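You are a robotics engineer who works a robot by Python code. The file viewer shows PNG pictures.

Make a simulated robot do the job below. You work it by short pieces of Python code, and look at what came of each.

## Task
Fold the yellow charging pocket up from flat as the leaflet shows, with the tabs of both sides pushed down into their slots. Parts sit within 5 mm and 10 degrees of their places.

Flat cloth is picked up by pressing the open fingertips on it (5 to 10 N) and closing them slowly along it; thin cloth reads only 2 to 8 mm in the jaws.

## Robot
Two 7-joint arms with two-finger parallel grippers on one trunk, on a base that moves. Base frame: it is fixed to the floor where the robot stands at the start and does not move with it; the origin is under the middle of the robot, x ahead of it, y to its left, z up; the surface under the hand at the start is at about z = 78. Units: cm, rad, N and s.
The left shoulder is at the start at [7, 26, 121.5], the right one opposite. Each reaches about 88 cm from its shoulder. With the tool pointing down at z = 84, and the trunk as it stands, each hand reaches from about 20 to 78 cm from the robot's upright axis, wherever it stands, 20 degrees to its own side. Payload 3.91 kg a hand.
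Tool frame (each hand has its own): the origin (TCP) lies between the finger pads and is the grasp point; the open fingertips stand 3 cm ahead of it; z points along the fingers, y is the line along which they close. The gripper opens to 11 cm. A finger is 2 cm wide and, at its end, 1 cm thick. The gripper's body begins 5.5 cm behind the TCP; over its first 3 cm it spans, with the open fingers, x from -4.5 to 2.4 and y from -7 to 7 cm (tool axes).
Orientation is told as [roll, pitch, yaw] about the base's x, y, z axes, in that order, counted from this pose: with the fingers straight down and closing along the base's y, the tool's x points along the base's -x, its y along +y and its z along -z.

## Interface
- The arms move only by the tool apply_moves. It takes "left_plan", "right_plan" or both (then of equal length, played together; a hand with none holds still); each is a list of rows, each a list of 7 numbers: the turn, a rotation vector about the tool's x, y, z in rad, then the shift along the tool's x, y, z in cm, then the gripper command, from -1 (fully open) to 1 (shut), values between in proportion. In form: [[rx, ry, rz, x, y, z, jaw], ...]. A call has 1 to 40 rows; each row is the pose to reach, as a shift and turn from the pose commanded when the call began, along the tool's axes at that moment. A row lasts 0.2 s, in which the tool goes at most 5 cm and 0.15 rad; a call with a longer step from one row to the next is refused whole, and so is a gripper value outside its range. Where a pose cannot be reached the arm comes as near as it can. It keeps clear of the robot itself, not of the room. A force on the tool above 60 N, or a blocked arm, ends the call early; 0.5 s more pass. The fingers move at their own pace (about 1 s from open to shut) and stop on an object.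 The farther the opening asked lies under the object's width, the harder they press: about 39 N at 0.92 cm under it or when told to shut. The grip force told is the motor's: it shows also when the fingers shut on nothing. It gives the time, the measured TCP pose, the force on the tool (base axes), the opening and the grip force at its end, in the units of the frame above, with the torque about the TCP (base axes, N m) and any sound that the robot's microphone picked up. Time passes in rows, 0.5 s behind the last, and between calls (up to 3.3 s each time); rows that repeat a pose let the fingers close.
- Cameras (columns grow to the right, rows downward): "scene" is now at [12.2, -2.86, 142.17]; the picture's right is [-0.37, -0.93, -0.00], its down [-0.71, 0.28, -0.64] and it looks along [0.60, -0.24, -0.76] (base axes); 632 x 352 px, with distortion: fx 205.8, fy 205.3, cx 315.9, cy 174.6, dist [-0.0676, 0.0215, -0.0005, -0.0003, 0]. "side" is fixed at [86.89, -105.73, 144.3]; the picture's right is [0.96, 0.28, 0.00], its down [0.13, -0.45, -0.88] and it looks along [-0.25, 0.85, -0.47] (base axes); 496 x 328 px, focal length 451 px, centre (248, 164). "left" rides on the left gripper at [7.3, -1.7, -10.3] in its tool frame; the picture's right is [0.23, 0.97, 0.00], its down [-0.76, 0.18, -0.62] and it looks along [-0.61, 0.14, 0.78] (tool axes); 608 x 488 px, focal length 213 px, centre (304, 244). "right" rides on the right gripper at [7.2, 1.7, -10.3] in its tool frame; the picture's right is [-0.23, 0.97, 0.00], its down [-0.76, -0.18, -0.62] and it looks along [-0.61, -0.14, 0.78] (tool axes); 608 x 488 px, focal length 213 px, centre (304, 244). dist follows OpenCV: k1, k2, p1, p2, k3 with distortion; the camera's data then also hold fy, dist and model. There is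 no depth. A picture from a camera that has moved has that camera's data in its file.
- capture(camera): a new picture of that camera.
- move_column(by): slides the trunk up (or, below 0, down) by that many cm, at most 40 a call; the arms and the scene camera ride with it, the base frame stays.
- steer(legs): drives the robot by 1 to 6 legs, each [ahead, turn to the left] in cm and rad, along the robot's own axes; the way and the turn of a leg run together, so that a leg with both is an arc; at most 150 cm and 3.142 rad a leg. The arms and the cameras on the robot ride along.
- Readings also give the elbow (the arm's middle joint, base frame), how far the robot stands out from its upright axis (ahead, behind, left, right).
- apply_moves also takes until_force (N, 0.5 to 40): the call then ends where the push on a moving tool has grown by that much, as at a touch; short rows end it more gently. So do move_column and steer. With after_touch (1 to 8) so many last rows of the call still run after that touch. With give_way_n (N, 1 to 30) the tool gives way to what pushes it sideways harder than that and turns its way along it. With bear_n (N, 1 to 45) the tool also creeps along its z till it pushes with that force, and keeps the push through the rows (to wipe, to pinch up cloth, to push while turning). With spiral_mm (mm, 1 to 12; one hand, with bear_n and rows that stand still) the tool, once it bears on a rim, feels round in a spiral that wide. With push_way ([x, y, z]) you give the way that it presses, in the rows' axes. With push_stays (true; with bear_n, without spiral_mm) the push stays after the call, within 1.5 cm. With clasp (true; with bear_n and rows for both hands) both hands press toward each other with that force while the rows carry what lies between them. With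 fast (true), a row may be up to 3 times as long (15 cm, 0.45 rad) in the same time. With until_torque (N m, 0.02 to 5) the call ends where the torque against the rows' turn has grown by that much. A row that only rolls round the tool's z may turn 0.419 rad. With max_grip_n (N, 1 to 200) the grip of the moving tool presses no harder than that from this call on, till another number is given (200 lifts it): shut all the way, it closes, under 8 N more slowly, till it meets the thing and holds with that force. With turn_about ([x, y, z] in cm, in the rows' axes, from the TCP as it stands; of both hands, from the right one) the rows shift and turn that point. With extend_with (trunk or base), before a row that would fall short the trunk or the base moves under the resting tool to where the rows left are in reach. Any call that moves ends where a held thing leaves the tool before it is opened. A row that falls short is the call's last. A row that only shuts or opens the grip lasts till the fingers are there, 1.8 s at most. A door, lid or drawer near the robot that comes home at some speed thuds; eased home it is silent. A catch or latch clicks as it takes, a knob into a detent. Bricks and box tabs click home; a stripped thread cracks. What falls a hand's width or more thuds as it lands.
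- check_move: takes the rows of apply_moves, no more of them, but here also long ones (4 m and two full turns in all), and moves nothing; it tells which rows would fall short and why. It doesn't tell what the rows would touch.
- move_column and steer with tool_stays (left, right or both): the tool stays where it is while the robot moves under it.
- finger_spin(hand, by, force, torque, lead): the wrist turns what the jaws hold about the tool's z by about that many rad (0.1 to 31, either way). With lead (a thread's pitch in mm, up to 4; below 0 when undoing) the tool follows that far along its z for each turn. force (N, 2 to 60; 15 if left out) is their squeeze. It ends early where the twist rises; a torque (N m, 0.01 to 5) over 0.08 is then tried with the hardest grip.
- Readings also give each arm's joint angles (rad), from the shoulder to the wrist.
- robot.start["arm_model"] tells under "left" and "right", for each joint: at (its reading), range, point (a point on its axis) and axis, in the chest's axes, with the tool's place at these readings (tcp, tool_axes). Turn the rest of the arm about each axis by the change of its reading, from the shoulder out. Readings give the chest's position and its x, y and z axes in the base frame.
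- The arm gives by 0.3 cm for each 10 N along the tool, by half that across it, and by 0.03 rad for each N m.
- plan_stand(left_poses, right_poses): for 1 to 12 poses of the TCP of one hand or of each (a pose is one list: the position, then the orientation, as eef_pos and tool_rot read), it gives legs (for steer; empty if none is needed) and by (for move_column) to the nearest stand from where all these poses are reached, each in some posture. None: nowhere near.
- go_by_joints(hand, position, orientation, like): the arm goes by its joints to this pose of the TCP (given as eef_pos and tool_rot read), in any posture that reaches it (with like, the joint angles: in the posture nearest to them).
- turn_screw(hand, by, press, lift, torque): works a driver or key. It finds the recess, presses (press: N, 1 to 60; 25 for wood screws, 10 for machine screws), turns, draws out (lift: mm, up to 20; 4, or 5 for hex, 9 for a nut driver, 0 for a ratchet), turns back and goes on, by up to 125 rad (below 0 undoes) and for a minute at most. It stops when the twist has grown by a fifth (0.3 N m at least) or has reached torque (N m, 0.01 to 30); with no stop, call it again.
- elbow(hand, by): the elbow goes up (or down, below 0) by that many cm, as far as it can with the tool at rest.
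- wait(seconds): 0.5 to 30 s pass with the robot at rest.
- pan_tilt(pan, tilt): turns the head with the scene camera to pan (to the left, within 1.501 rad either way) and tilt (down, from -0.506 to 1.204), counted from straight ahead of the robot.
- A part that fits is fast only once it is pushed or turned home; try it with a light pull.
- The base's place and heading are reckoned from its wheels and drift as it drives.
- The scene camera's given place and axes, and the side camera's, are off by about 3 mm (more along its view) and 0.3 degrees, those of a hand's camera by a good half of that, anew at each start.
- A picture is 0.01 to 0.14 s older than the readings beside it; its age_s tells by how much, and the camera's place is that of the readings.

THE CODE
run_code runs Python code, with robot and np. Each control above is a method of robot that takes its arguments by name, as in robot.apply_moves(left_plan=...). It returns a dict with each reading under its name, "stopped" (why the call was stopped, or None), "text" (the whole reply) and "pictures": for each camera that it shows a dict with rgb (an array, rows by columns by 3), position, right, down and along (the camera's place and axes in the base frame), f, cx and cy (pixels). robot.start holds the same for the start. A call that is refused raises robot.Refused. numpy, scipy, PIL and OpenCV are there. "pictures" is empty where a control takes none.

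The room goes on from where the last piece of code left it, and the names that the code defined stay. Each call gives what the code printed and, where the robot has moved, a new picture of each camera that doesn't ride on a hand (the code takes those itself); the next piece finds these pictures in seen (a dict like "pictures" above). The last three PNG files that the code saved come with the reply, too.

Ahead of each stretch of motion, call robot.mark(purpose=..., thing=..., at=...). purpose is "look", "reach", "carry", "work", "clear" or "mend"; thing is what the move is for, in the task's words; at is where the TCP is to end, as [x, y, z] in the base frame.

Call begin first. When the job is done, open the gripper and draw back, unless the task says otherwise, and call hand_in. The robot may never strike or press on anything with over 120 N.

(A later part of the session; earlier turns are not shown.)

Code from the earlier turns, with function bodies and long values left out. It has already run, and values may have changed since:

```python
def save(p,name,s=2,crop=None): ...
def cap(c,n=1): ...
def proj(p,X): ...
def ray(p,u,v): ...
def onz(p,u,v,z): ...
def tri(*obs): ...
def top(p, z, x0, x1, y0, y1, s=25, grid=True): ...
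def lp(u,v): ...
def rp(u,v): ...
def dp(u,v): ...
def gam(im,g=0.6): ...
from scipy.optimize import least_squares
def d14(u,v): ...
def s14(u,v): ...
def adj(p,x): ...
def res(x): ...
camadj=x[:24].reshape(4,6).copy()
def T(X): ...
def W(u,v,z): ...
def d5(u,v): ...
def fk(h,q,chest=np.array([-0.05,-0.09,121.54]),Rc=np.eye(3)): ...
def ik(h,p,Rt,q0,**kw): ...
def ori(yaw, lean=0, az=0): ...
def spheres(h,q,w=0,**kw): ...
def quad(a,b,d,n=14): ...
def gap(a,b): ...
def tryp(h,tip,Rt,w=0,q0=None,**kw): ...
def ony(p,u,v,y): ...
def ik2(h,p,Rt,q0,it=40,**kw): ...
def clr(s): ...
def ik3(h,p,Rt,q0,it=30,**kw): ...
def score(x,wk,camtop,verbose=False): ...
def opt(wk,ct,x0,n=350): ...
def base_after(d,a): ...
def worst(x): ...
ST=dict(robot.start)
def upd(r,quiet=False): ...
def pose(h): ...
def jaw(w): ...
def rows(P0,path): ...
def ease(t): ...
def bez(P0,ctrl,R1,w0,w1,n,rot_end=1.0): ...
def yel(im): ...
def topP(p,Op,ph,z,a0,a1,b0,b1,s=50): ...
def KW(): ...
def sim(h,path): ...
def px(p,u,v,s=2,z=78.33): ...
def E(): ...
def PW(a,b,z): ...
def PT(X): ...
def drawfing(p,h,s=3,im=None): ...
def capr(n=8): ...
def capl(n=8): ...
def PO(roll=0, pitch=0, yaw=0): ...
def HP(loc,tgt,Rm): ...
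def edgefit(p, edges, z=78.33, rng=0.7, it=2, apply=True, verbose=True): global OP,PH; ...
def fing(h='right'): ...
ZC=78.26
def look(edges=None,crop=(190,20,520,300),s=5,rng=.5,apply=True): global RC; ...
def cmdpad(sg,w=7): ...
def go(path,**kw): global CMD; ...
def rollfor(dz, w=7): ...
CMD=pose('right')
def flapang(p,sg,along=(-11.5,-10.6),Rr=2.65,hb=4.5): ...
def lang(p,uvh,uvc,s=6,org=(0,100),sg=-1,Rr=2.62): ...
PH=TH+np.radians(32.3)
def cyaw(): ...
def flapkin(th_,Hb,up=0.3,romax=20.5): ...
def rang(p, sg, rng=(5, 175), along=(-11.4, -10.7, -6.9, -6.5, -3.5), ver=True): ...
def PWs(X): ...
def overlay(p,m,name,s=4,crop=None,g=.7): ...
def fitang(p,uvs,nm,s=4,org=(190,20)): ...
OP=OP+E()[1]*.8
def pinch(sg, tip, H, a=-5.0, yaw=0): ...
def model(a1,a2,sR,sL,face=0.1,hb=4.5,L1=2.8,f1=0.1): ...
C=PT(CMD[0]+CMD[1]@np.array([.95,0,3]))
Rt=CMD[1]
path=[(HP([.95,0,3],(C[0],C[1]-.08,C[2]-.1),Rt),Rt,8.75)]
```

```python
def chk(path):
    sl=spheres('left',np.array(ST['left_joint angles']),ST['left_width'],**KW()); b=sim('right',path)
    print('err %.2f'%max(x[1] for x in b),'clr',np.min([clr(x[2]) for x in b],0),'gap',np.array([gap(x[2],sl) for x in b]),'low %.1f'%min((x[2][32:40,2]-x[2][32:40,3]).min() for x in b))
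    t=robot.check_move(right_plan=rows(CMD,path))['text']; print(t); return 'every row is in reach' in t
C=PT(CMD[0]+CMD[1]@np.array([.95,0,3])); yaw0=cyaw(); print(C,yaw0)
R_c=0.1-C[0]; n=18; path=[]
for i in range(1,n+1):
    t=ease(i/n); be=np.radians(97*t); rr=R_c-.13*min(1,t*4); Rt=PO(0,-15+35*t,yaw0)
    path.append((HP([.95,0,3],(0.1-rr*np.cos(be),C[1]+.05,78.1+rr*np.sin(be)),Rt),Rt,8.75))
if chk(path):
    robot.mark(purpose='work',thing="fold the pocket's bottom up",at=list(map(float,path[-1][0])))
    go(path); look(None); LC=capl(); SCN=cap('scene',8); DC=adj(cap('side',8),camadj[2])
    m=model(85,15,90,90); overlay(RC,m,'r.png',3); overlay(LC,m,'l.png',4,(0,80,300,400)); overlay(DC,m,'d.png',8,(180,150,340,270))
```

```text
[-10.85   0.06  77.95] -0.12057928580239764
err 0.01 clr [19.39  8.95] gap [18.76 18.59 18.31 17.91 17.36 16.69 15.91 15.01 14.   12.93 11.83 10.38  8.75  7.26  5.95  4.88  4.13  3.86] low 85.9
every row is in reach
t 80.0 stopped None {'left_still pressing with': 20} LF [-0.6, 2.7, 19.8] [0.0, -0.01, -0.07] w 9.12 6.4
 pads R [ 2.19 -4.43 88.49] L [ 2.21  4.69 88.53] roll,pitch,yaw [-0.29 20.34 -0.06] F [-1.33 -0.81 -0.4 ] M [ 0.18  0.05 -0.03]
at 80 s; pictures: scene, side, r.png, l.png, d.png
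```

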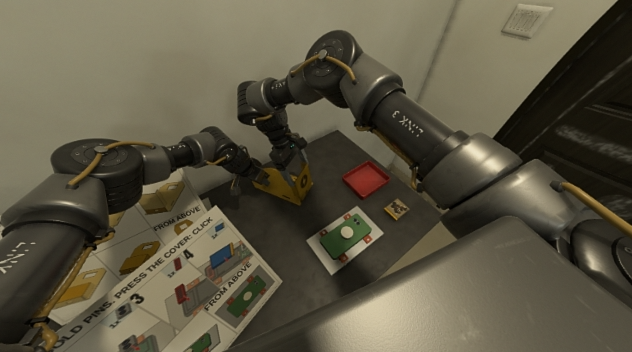

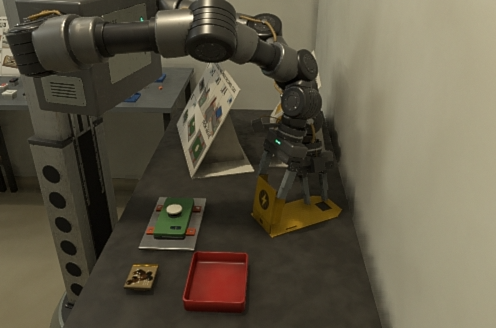

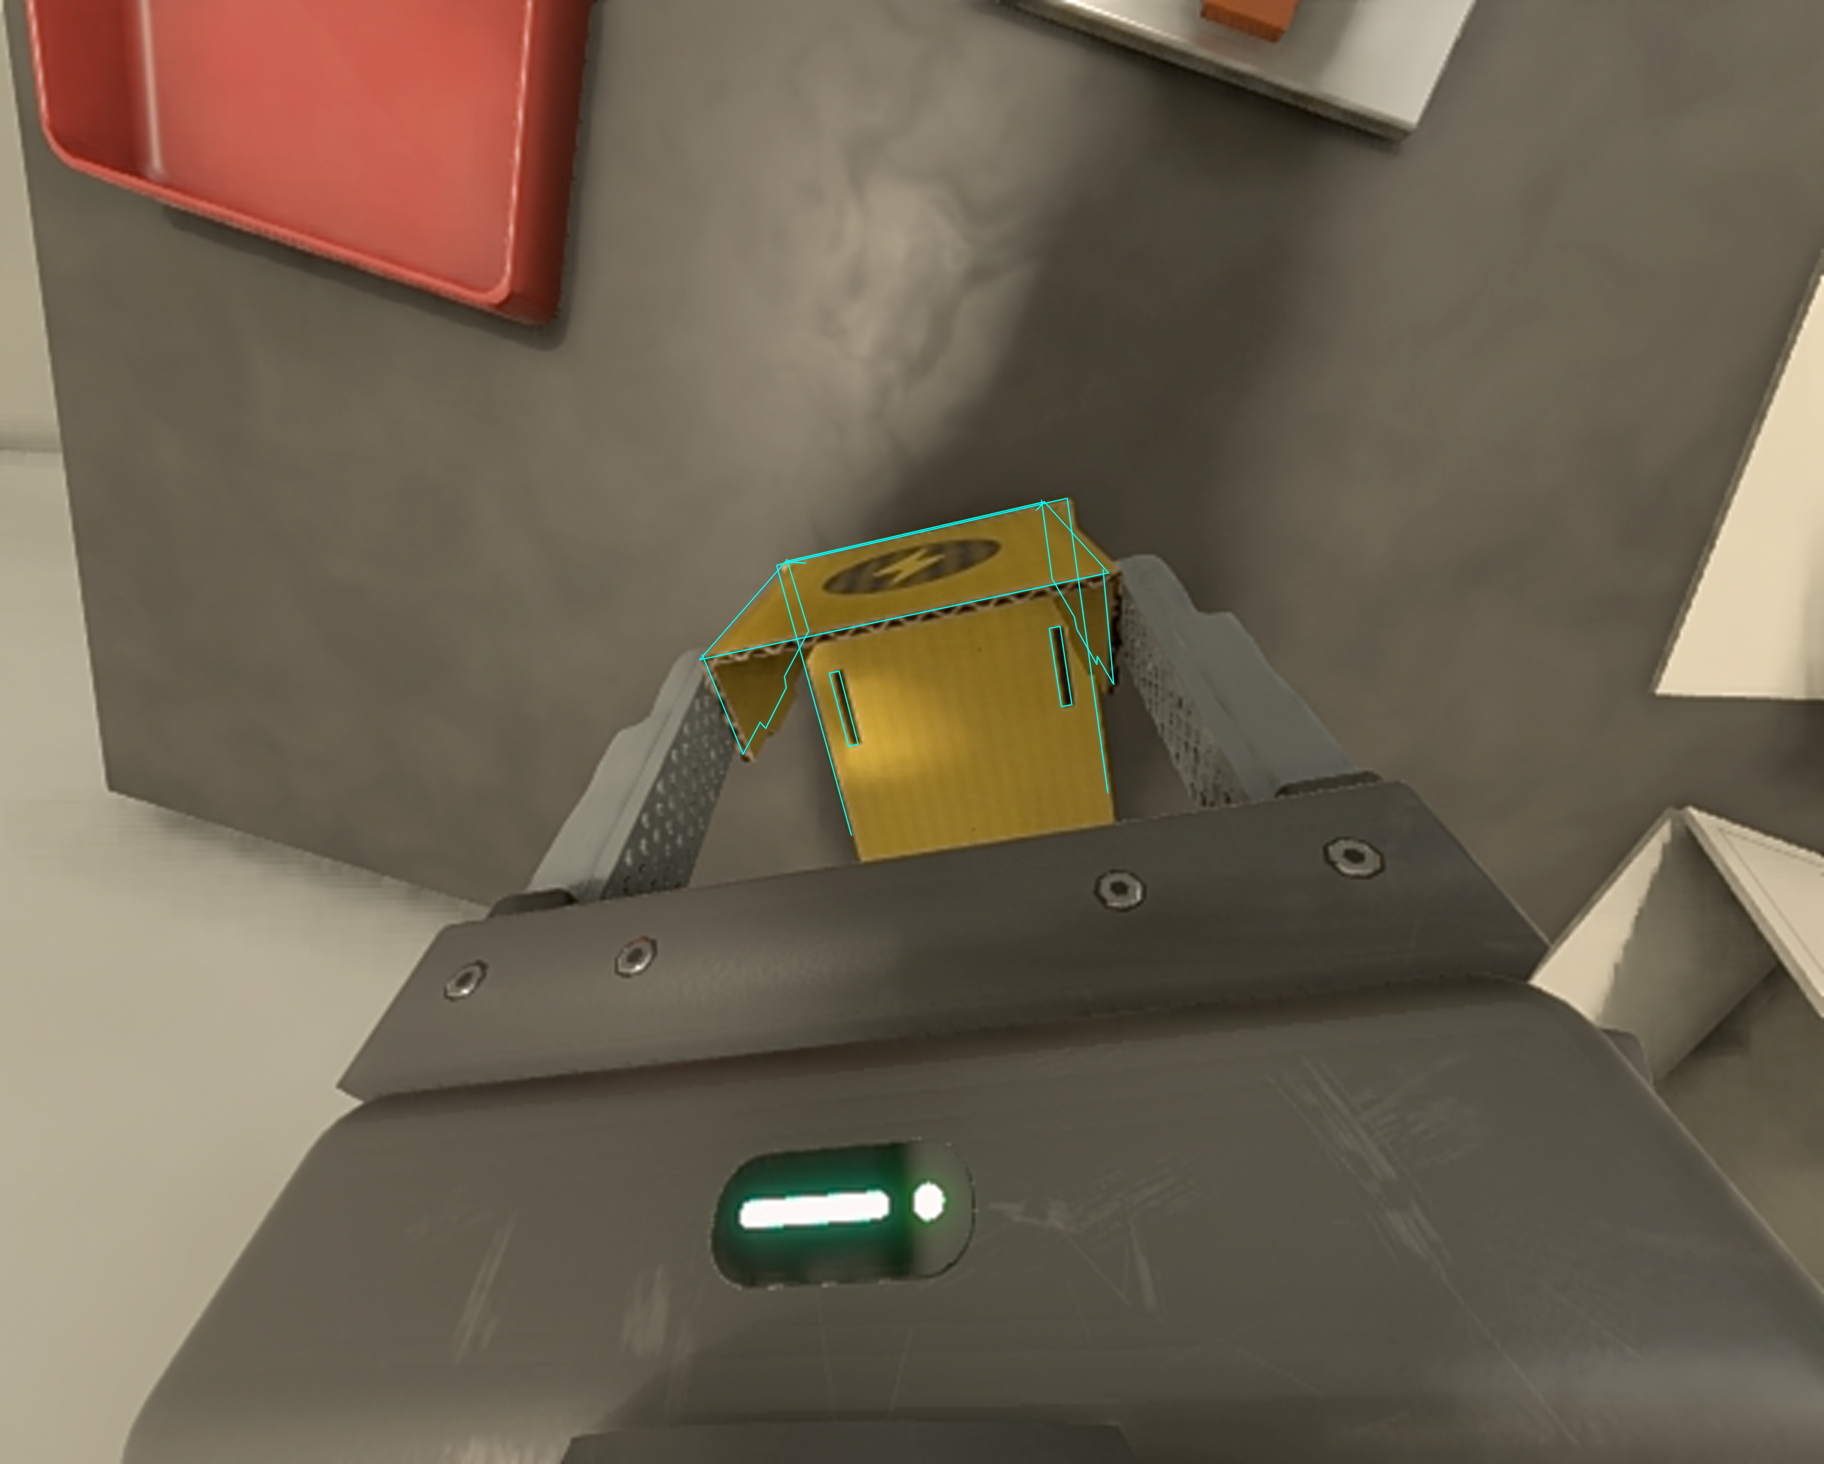

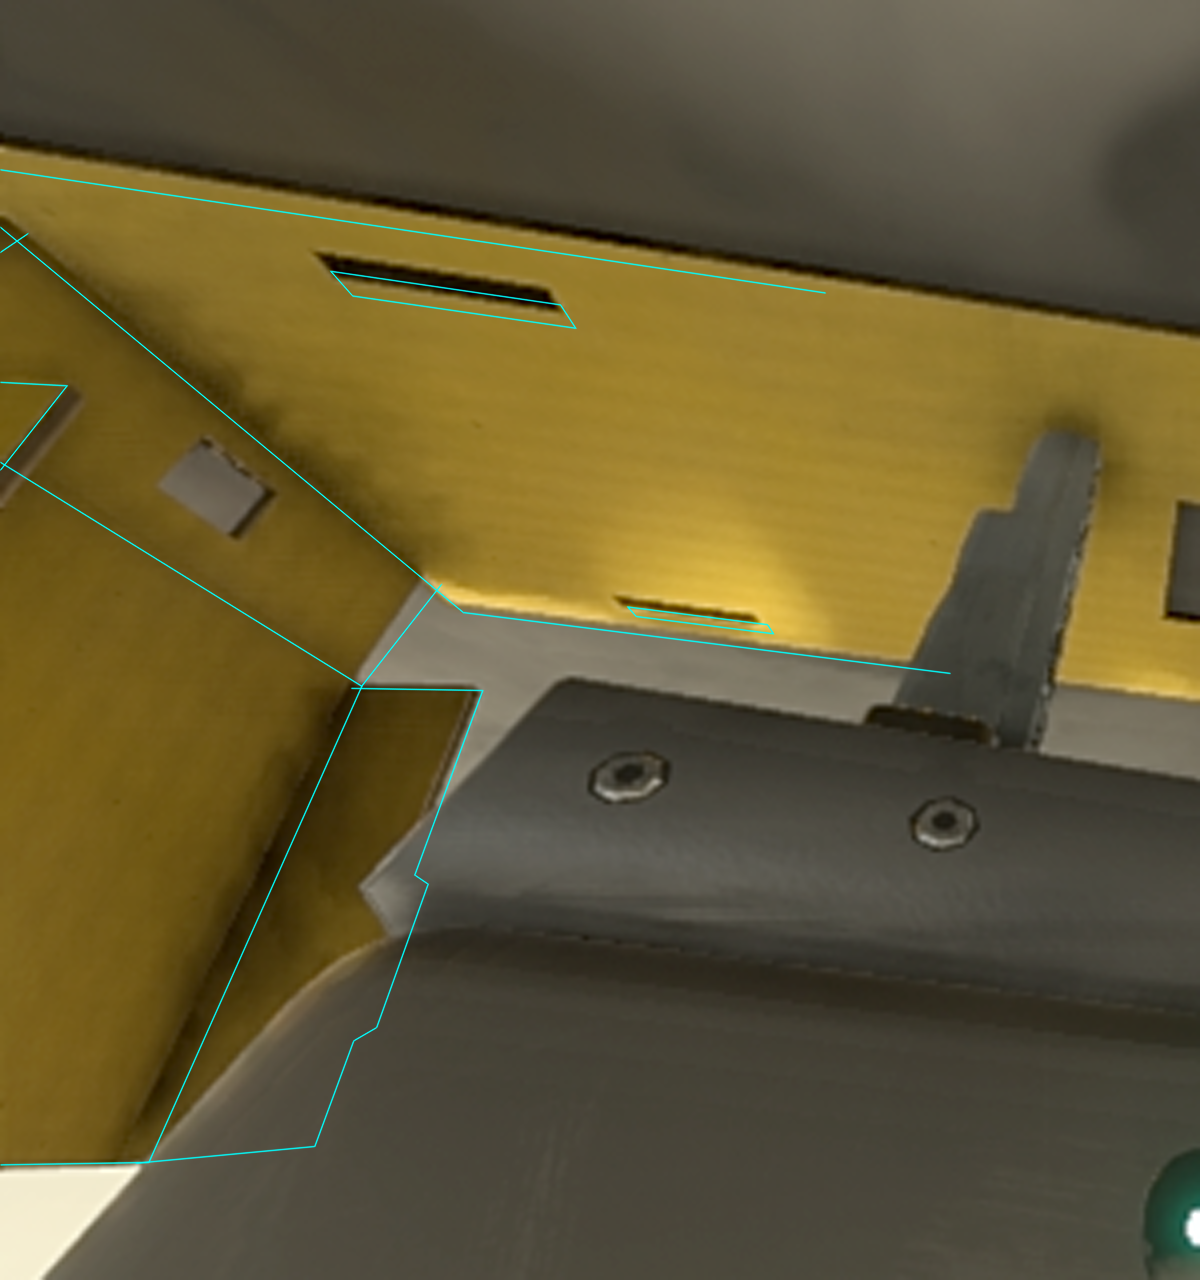

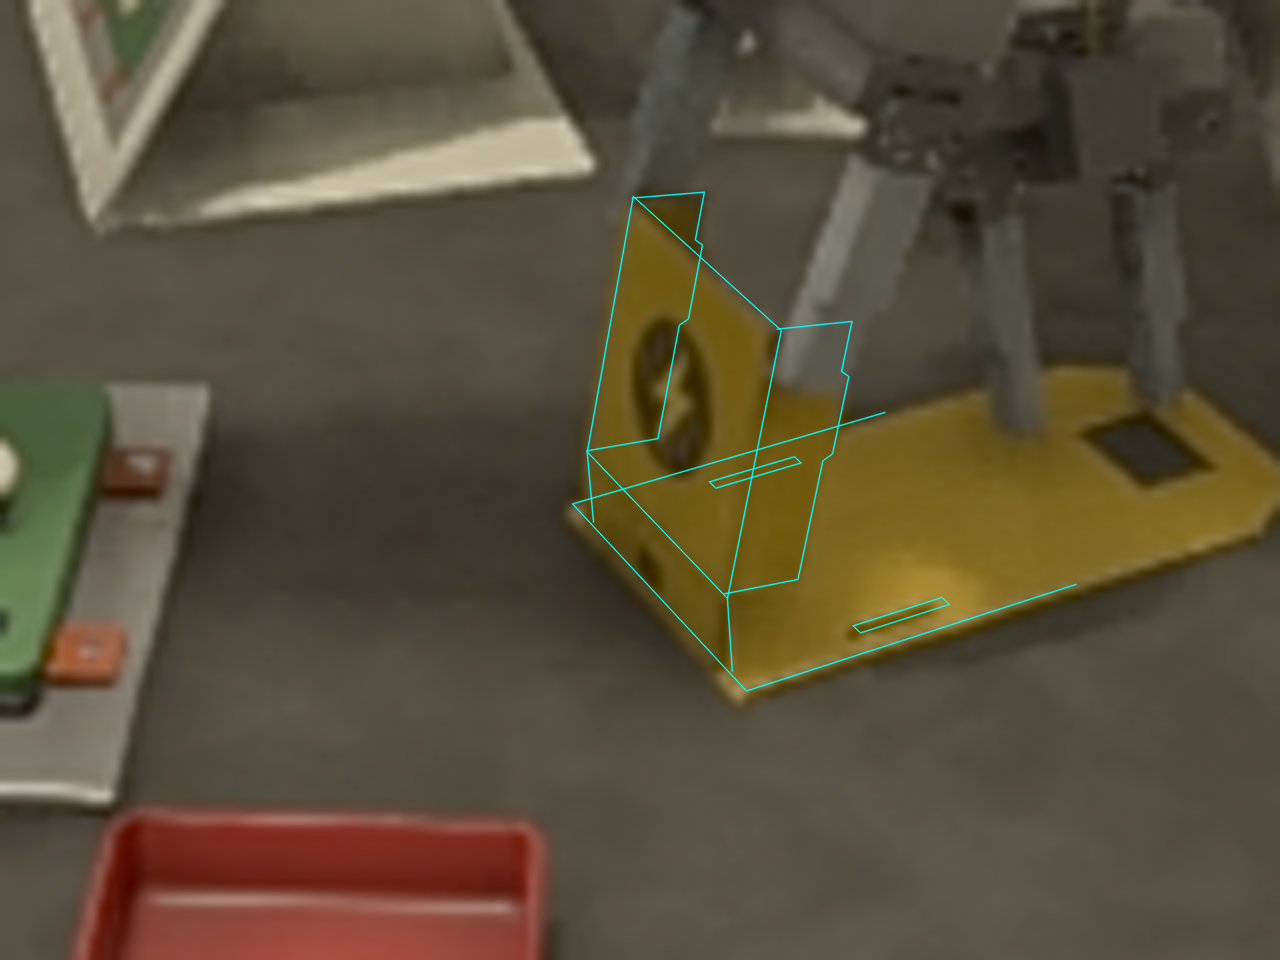

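```python
C=PT(CMD[0]+CMD[1]@np.array([.95,0,3])); n=12; path=[]
for i in range(1,n+1):
    t=ease(i/n); be=np.radians(97-46*t); rr=R_c-.13+.09*t; Rt=PO(0,20-52*t,yaw0)
    path.append((HP([.95,0,3],(0.1-rr*np.cos(be),C[1],78.1+rr*np.sin(be)),Rt),Rt,8.75 if i<n-1 else 11))
if chk(path):
    robot.mark(purpose='reach',thing="deeper hold on the pocket's front, so that the pads keep both sides square",at=list(map(float,path[-1][0])))
    go(path); look(None); LC=capl(); DC=adj(cap('side',8),camadj[2])
    m=model(45,3,74,82); overlay(RC,m,'r.png',5,(140,60,490,300)); overlay(DC,m,'d.png',8,(180,150,340,270))
```

```text
err 0.00 clr [19.38  9.41] gap [ 4.36  5.84  7.75  9.52 10.61 11.75 12.88 13.91 14.8  15.49 15.88 16.04] low 92.8
every row is in reach
t 82.8 stopped None {'left_still pressing with': 20} LF [0.3, 1.5, 19.7] [-0.01, -0.01, 0.03] w 11.0 0.1
 pads R [-5.96 -5.5  87.01] L [-5.93  5.5  87.02] roll,pitch,yaw [ -0.06 -31.86  -0.18] F [0.14 0.   0.6 ] M [ 0.02 -0.01  0.02]
at 83 s; pictures: scene, side, r.png, d.png
```

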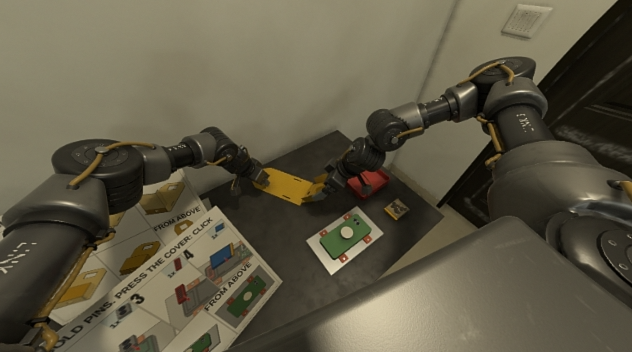

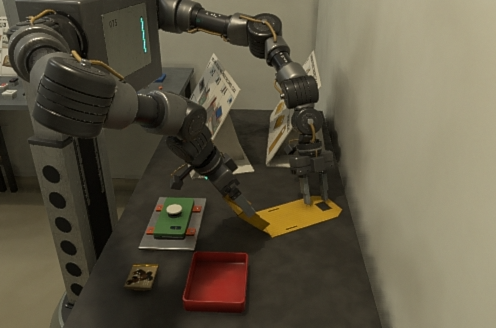

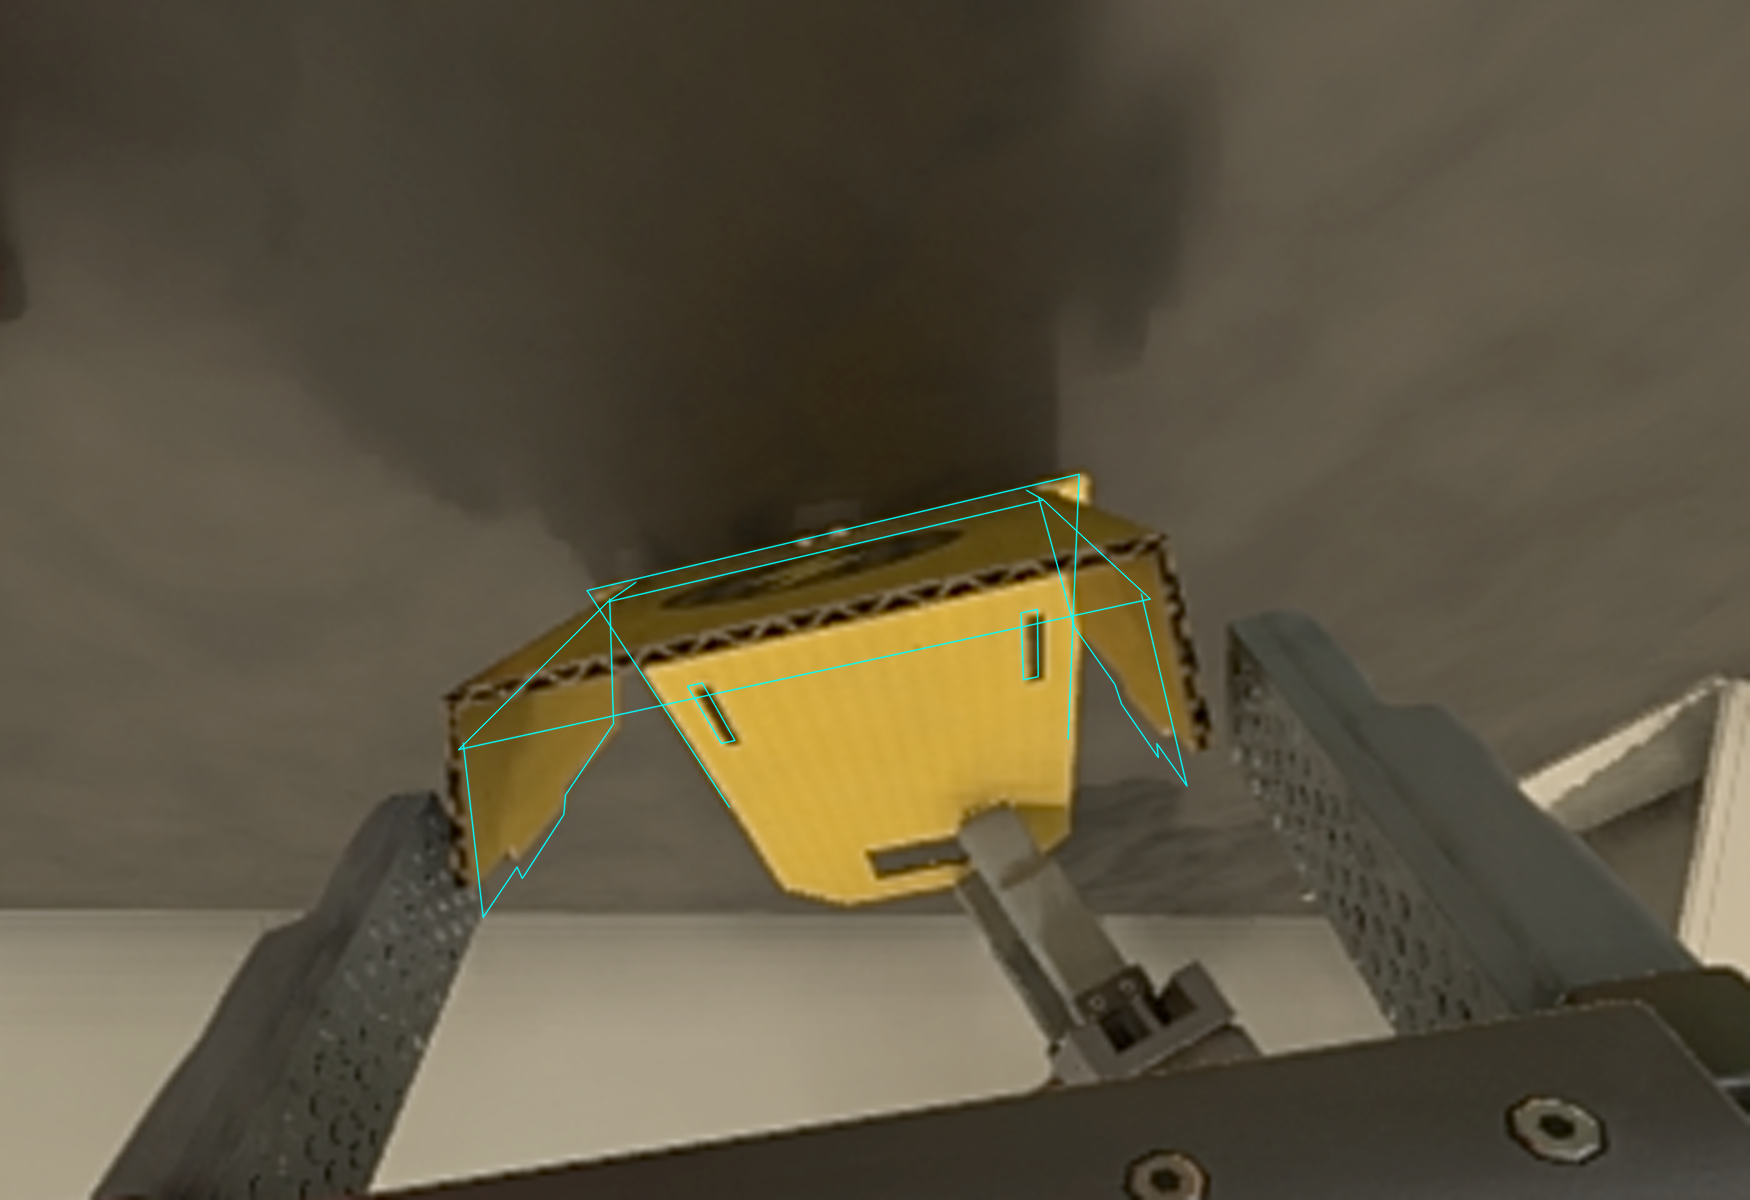

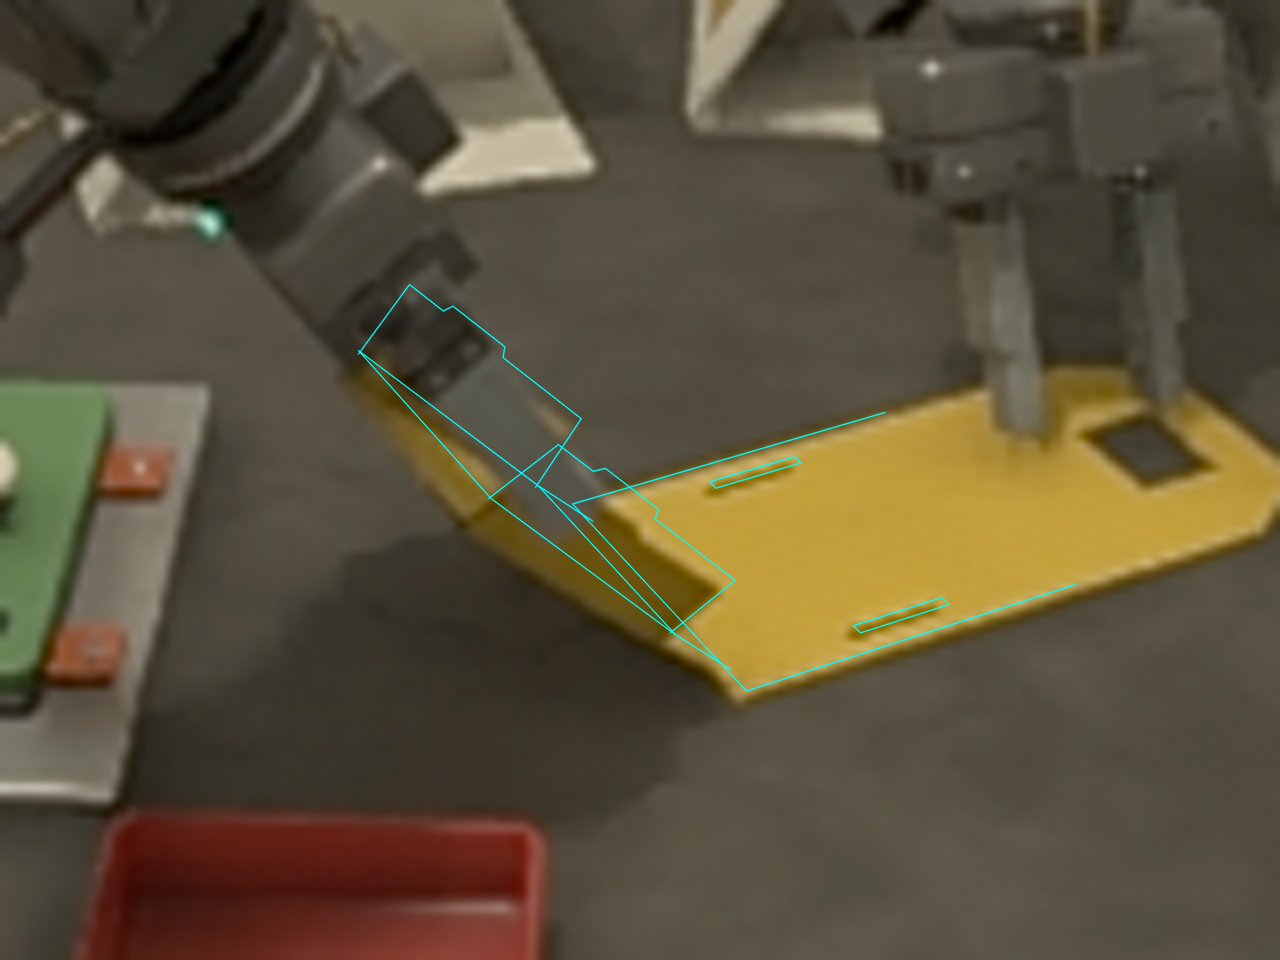

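```python
def fitall(p,picks,x0,s=5,org=(140,60),prior=(5,5,10,10)):
    global OP,PH
    O_,P_=OP.copy(),PH; e1,e2=E()
    def f(x):
        global OP,PH
        OP=O_+x[4]*e1+x[5]*e2; PH=P_+np.radians(x[6]); r=[]
        for (nm,i,face),uv in picks:
            X=np.array(i,float) if nm=='pt' else model(*x[:4],face=face)[nm][i]
            r.append((proj(p,PWs(X))-((np.array(uv)+.5)/s-.5+org))/.5)
        return np.concatenate(r+[(x[:4]-x0)/prior,x[4:]/[.3,.3,.4]])
    so=least_squares(f,np.r_[x0,0,0,0].astype(float)); r=f(so.x); print('a1,a2,sR,sL,da,db,dyaw',so.x,'rms px %.2f'%(.5*np.sqrt((r[:-7]**2).mean()))); return so.x[:4]
def slots(L0_,L1_,R0_,R1_): return [(('pt',(a,b,ZC),0),uv) for (a,b),uv in zip([(4.62,4.5),(7.87,4.5),(4.62,-4.5),(7.87,-4.5)],(L0_,L1_,R0_,R1_)) if uv]
def Qloc(an):
    Q=model(*an,face=0)['front'][1:3].mean(0); p,Rm=pose('right'); print('Q',Q,'in tool',Rm.T@(PWs(Q)-p)); return Q,Rm.T@(PWs(Q)-p)
AN=fitall(RC,[(('front',1,0),(1160,542)),(('front',2,0),(450,699)),(('R',6,0),(464,886)),(('L',6,0),(1203,746)),(('back',1,0),(1087,473))]+slots((1032,612),(1033,680),(700,686),(732,742)),np.array([40,2,74,82]),prior=(5,3,10,10))
Q,ql=Qloc(AN)
off=PT(CMD[0])-PT(pose('right')[0]); print('cmd-meas',off)
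n=6; Rt=PO(0,-47); tgt=HP([-.45,0,1.2],(Q[0],-.1,Q[2]),Rt)
path=bez(CMD,[tgt],Rt,11,11,n)
if chk(path):
    robot.mark(purpose='reach',thing="deeper hold on the pocket's front",at=list(map(float,tgt)))
    go(path); look(None); overlay(RC,model(*AN,face=0),'r.png',5,(140,60,490,300))
```

```text
a1,a2,sR,sL,da,db,dyaw [43.25  1.76 72.4  82.7   0.04  0.14 -0.18] rms px 0.27
Q [-8.37  0.   86.51] in tool [2.29 0.15 2.16]
cmd-meas [-0.02  0.1   0.06]
err 0.00 clr [22.06 24.54] gap [16.17 16.47 16.87 17.29 17.63 17.77] low 86.9
every row is in reach
t 84.9 stopped None {'left_still pressing with': 20} LF [-0.2, 0.4, 19.5] [-0.01, -0.02, -0.01] w 11.0 0.1
 pads R [-7.39 -5.62 85.08] L [-7.41  5.38 85.04] roll,pitch,yaw [  0.34 -46.87   0.34] F [ 0.29 -0.13 -0.5 ] M [ 0.03 -0.01 -0.04]
at 85 s; pictures: scene, side, r.png
```

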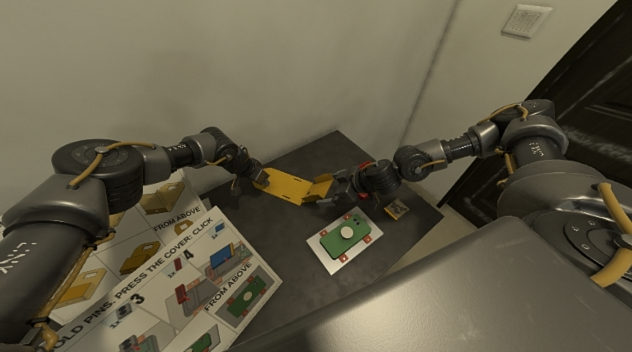

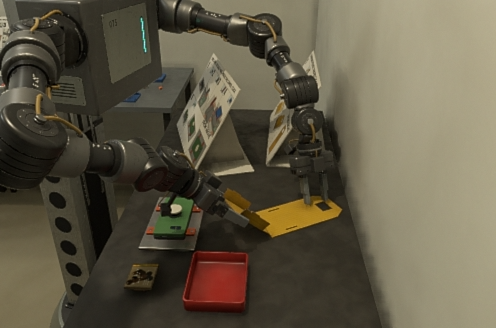

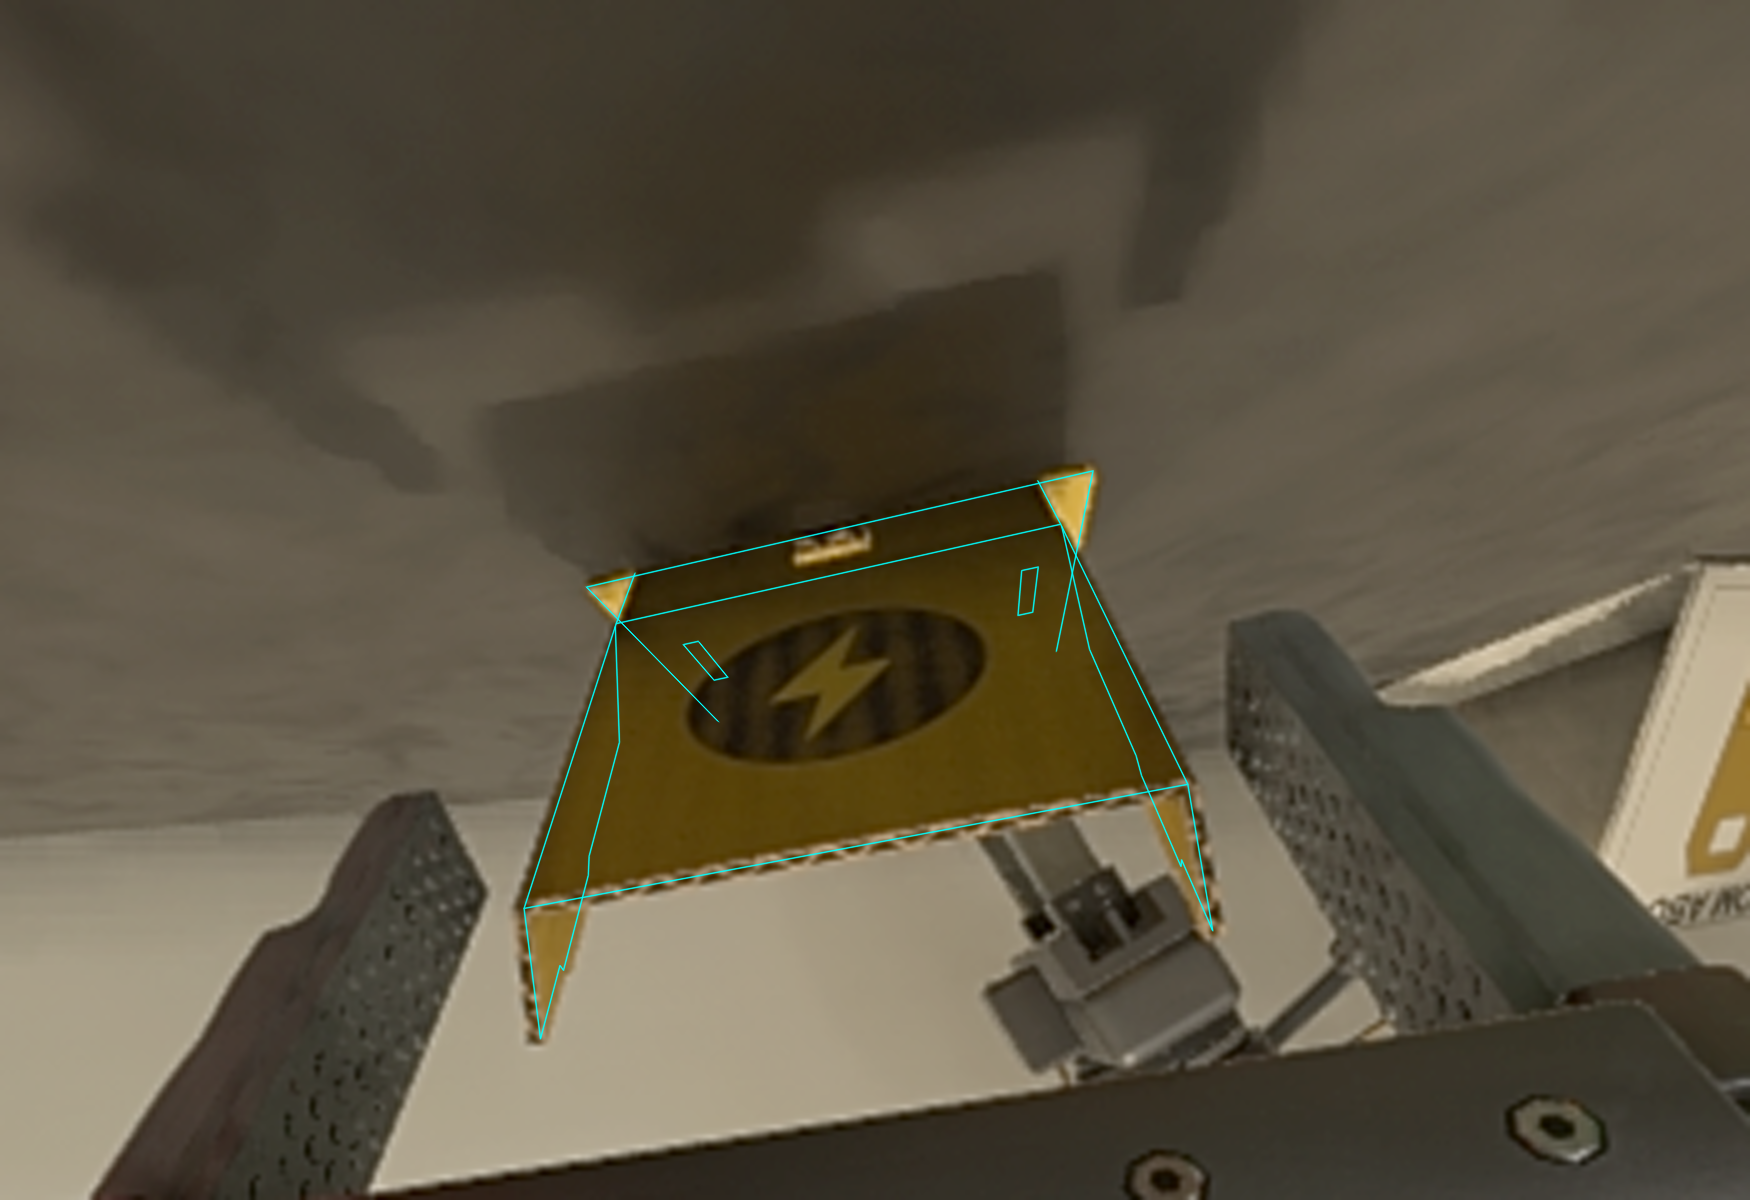

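```python
AN=fitall(RC,[(('front',1,0),(1192,786)),(('front',2,0),(522,911)),(('R',6,0),(536,1043)),(('L',6,0),(1217,933)),(('back',1,0),(1095,471)),(('back',2,0),(587,587))],AN,prior=(2,2,5,5))
Q,ql=Qloc(AN)
p=CMD[0]+CMD[1]@np.array([ql[0]+.3,ql[1]+.1,0])
path=[(p,CMD[1],8.75)]*3
robot.mark(purpose='reach',thing="deeper hold on the pocket's front",at=list(map(float,p)))
go(path); look(None,crop=(140,60,490,300),s=5); overlay(RC,model(*AN[:2],90,90,face=0),'r2.png',5,(140,60,490,300))
```

```text
a1,a2,sR,sL,da,db,dyaw [44.02  1.17 70.86 82.1  -0.08  0.02  0.02] rms px 0.32
Q [-8.33  0.   86.56] in tool [-0.41  0.13  1.23]
t 86.0 stopped None {'left_mean force': [-0.31, 0.8, 19.18], 'left_still pressing with': 20, 'right_mean force': [0.16, -0.22, -0.04]} LF [-0.5, 1.4, 19.7] [0.0, -0.03, -0.01] w 9.79 0.1
 pads R [-7.17 -4.8  85.11] L [-7.18  4.99 85.08] roll,pitch,yaw [  0.29 -47.04   0.26] F [-0.06 -0.36  0.1 ] M [-0.01 -0.02 -0.03]
at 86 s; pictures: scene, side, r.png, r2.png
```

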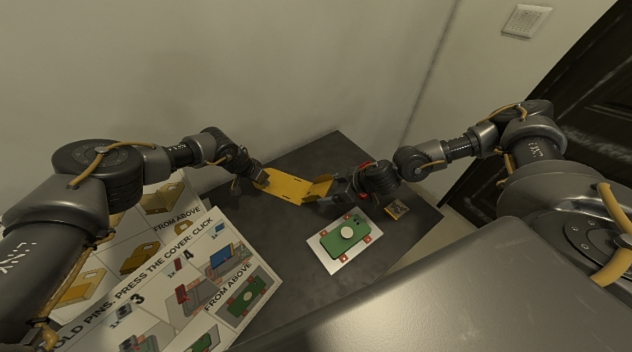

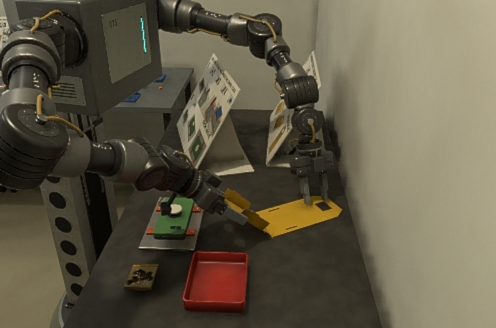

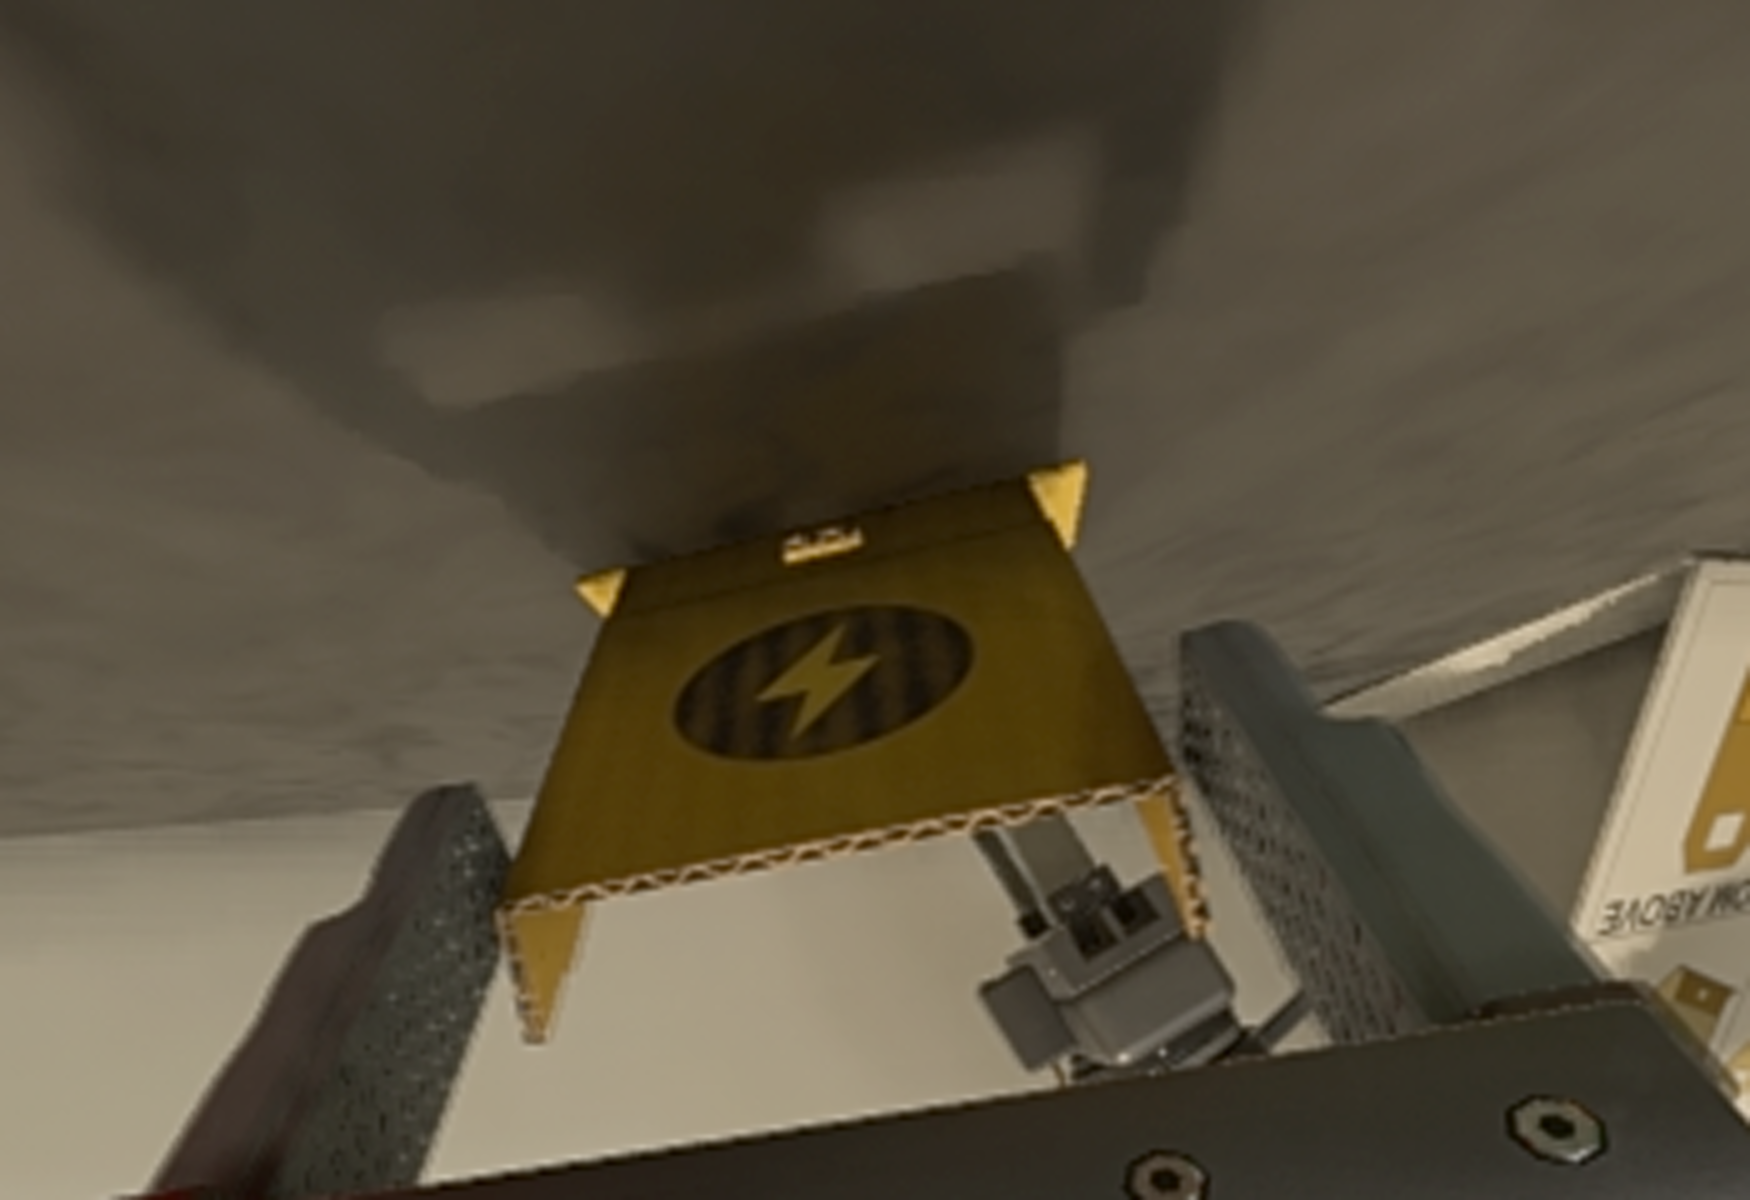

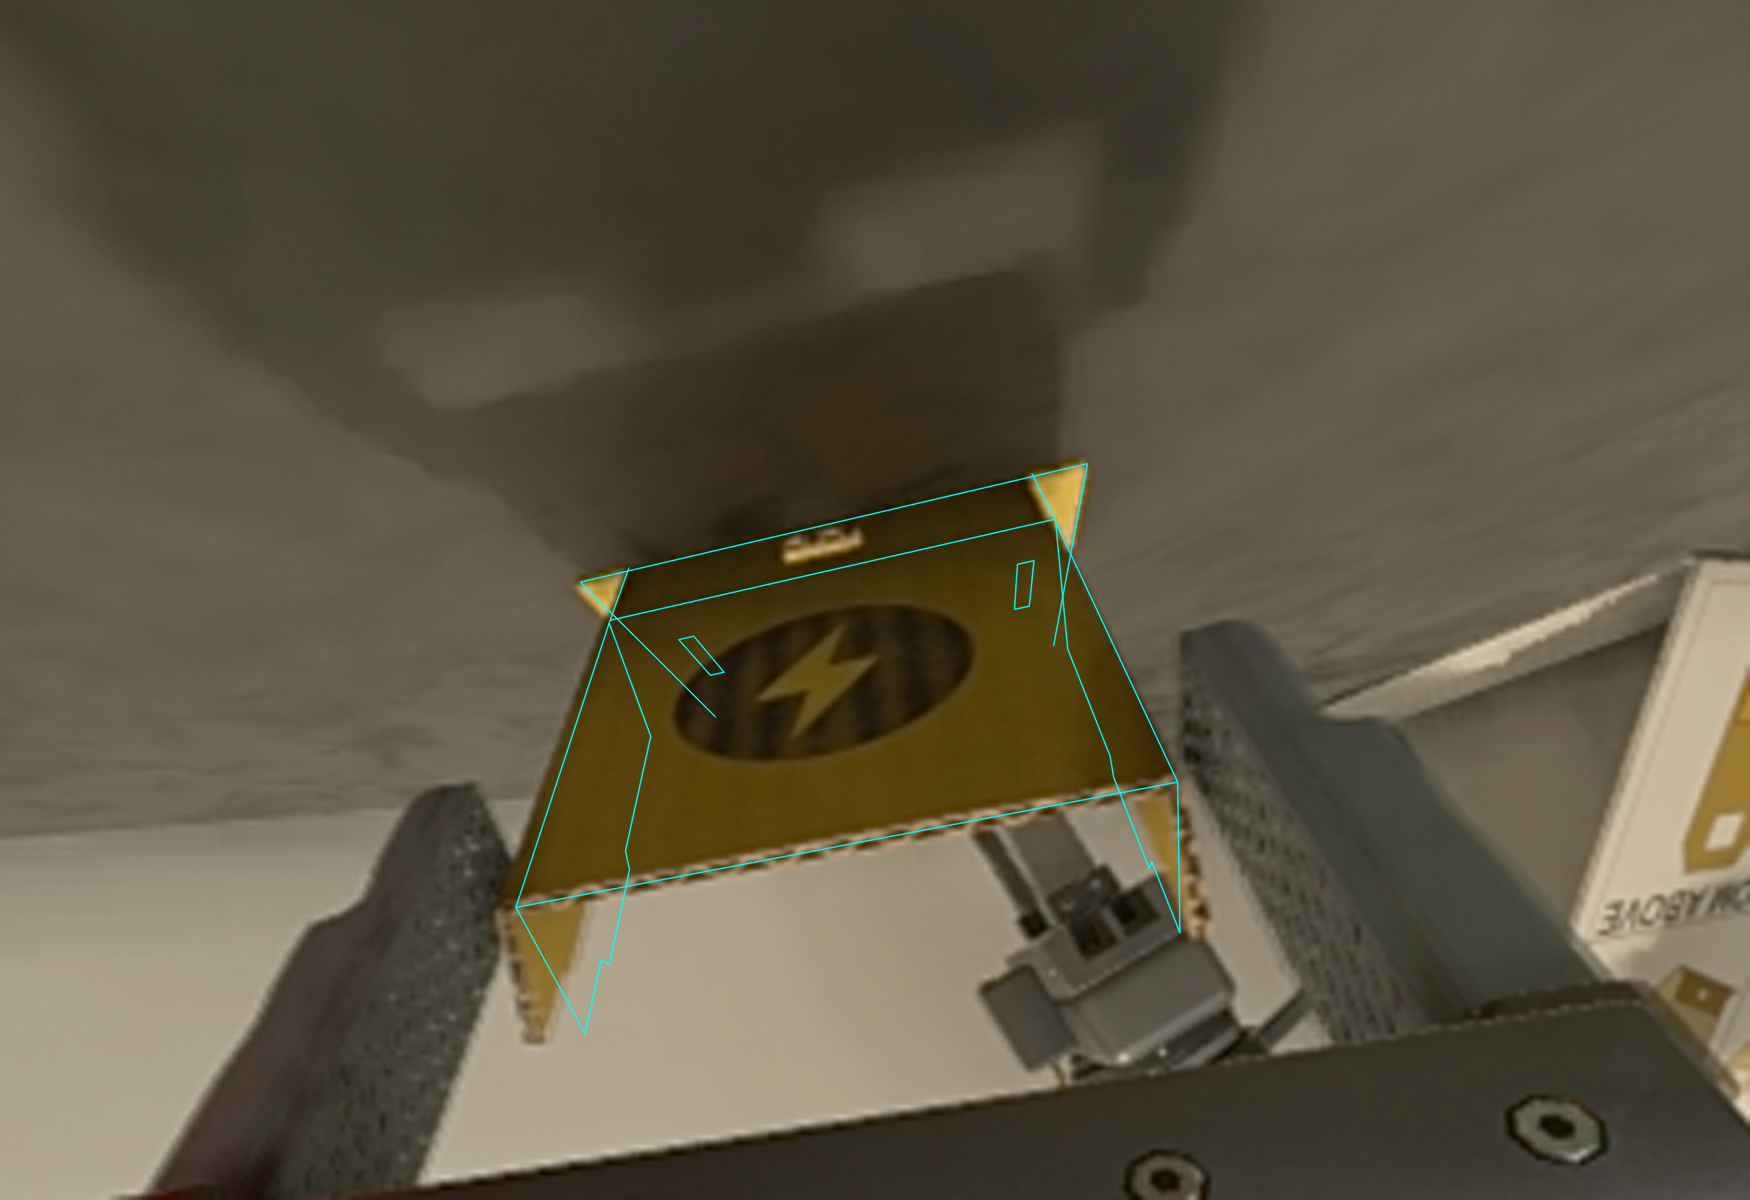

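```python
r=upd(robot.wait(seconds=0.8),1); print(r['time'],ST['right_width'],ST['right_grip_force'])
look(None,crop=(140,60,490,300),s=5); overlay(RC,model(*AN[:2],90,90,face=0),'r.png',5,(140,60,490,300))
```

```text
87.1 9.08 6.3
 pads R [-7.2  -4.4  85.09] L [-7.18  4.68 85.1 ] roll,pitch,yaw [ -0.11 -47.04  -0.19] F [ 0.82 -1.75  0.2 ] M [ 0.09 -0.05 -0.02]
at 87 s; pictures: scene, side, r.png
```

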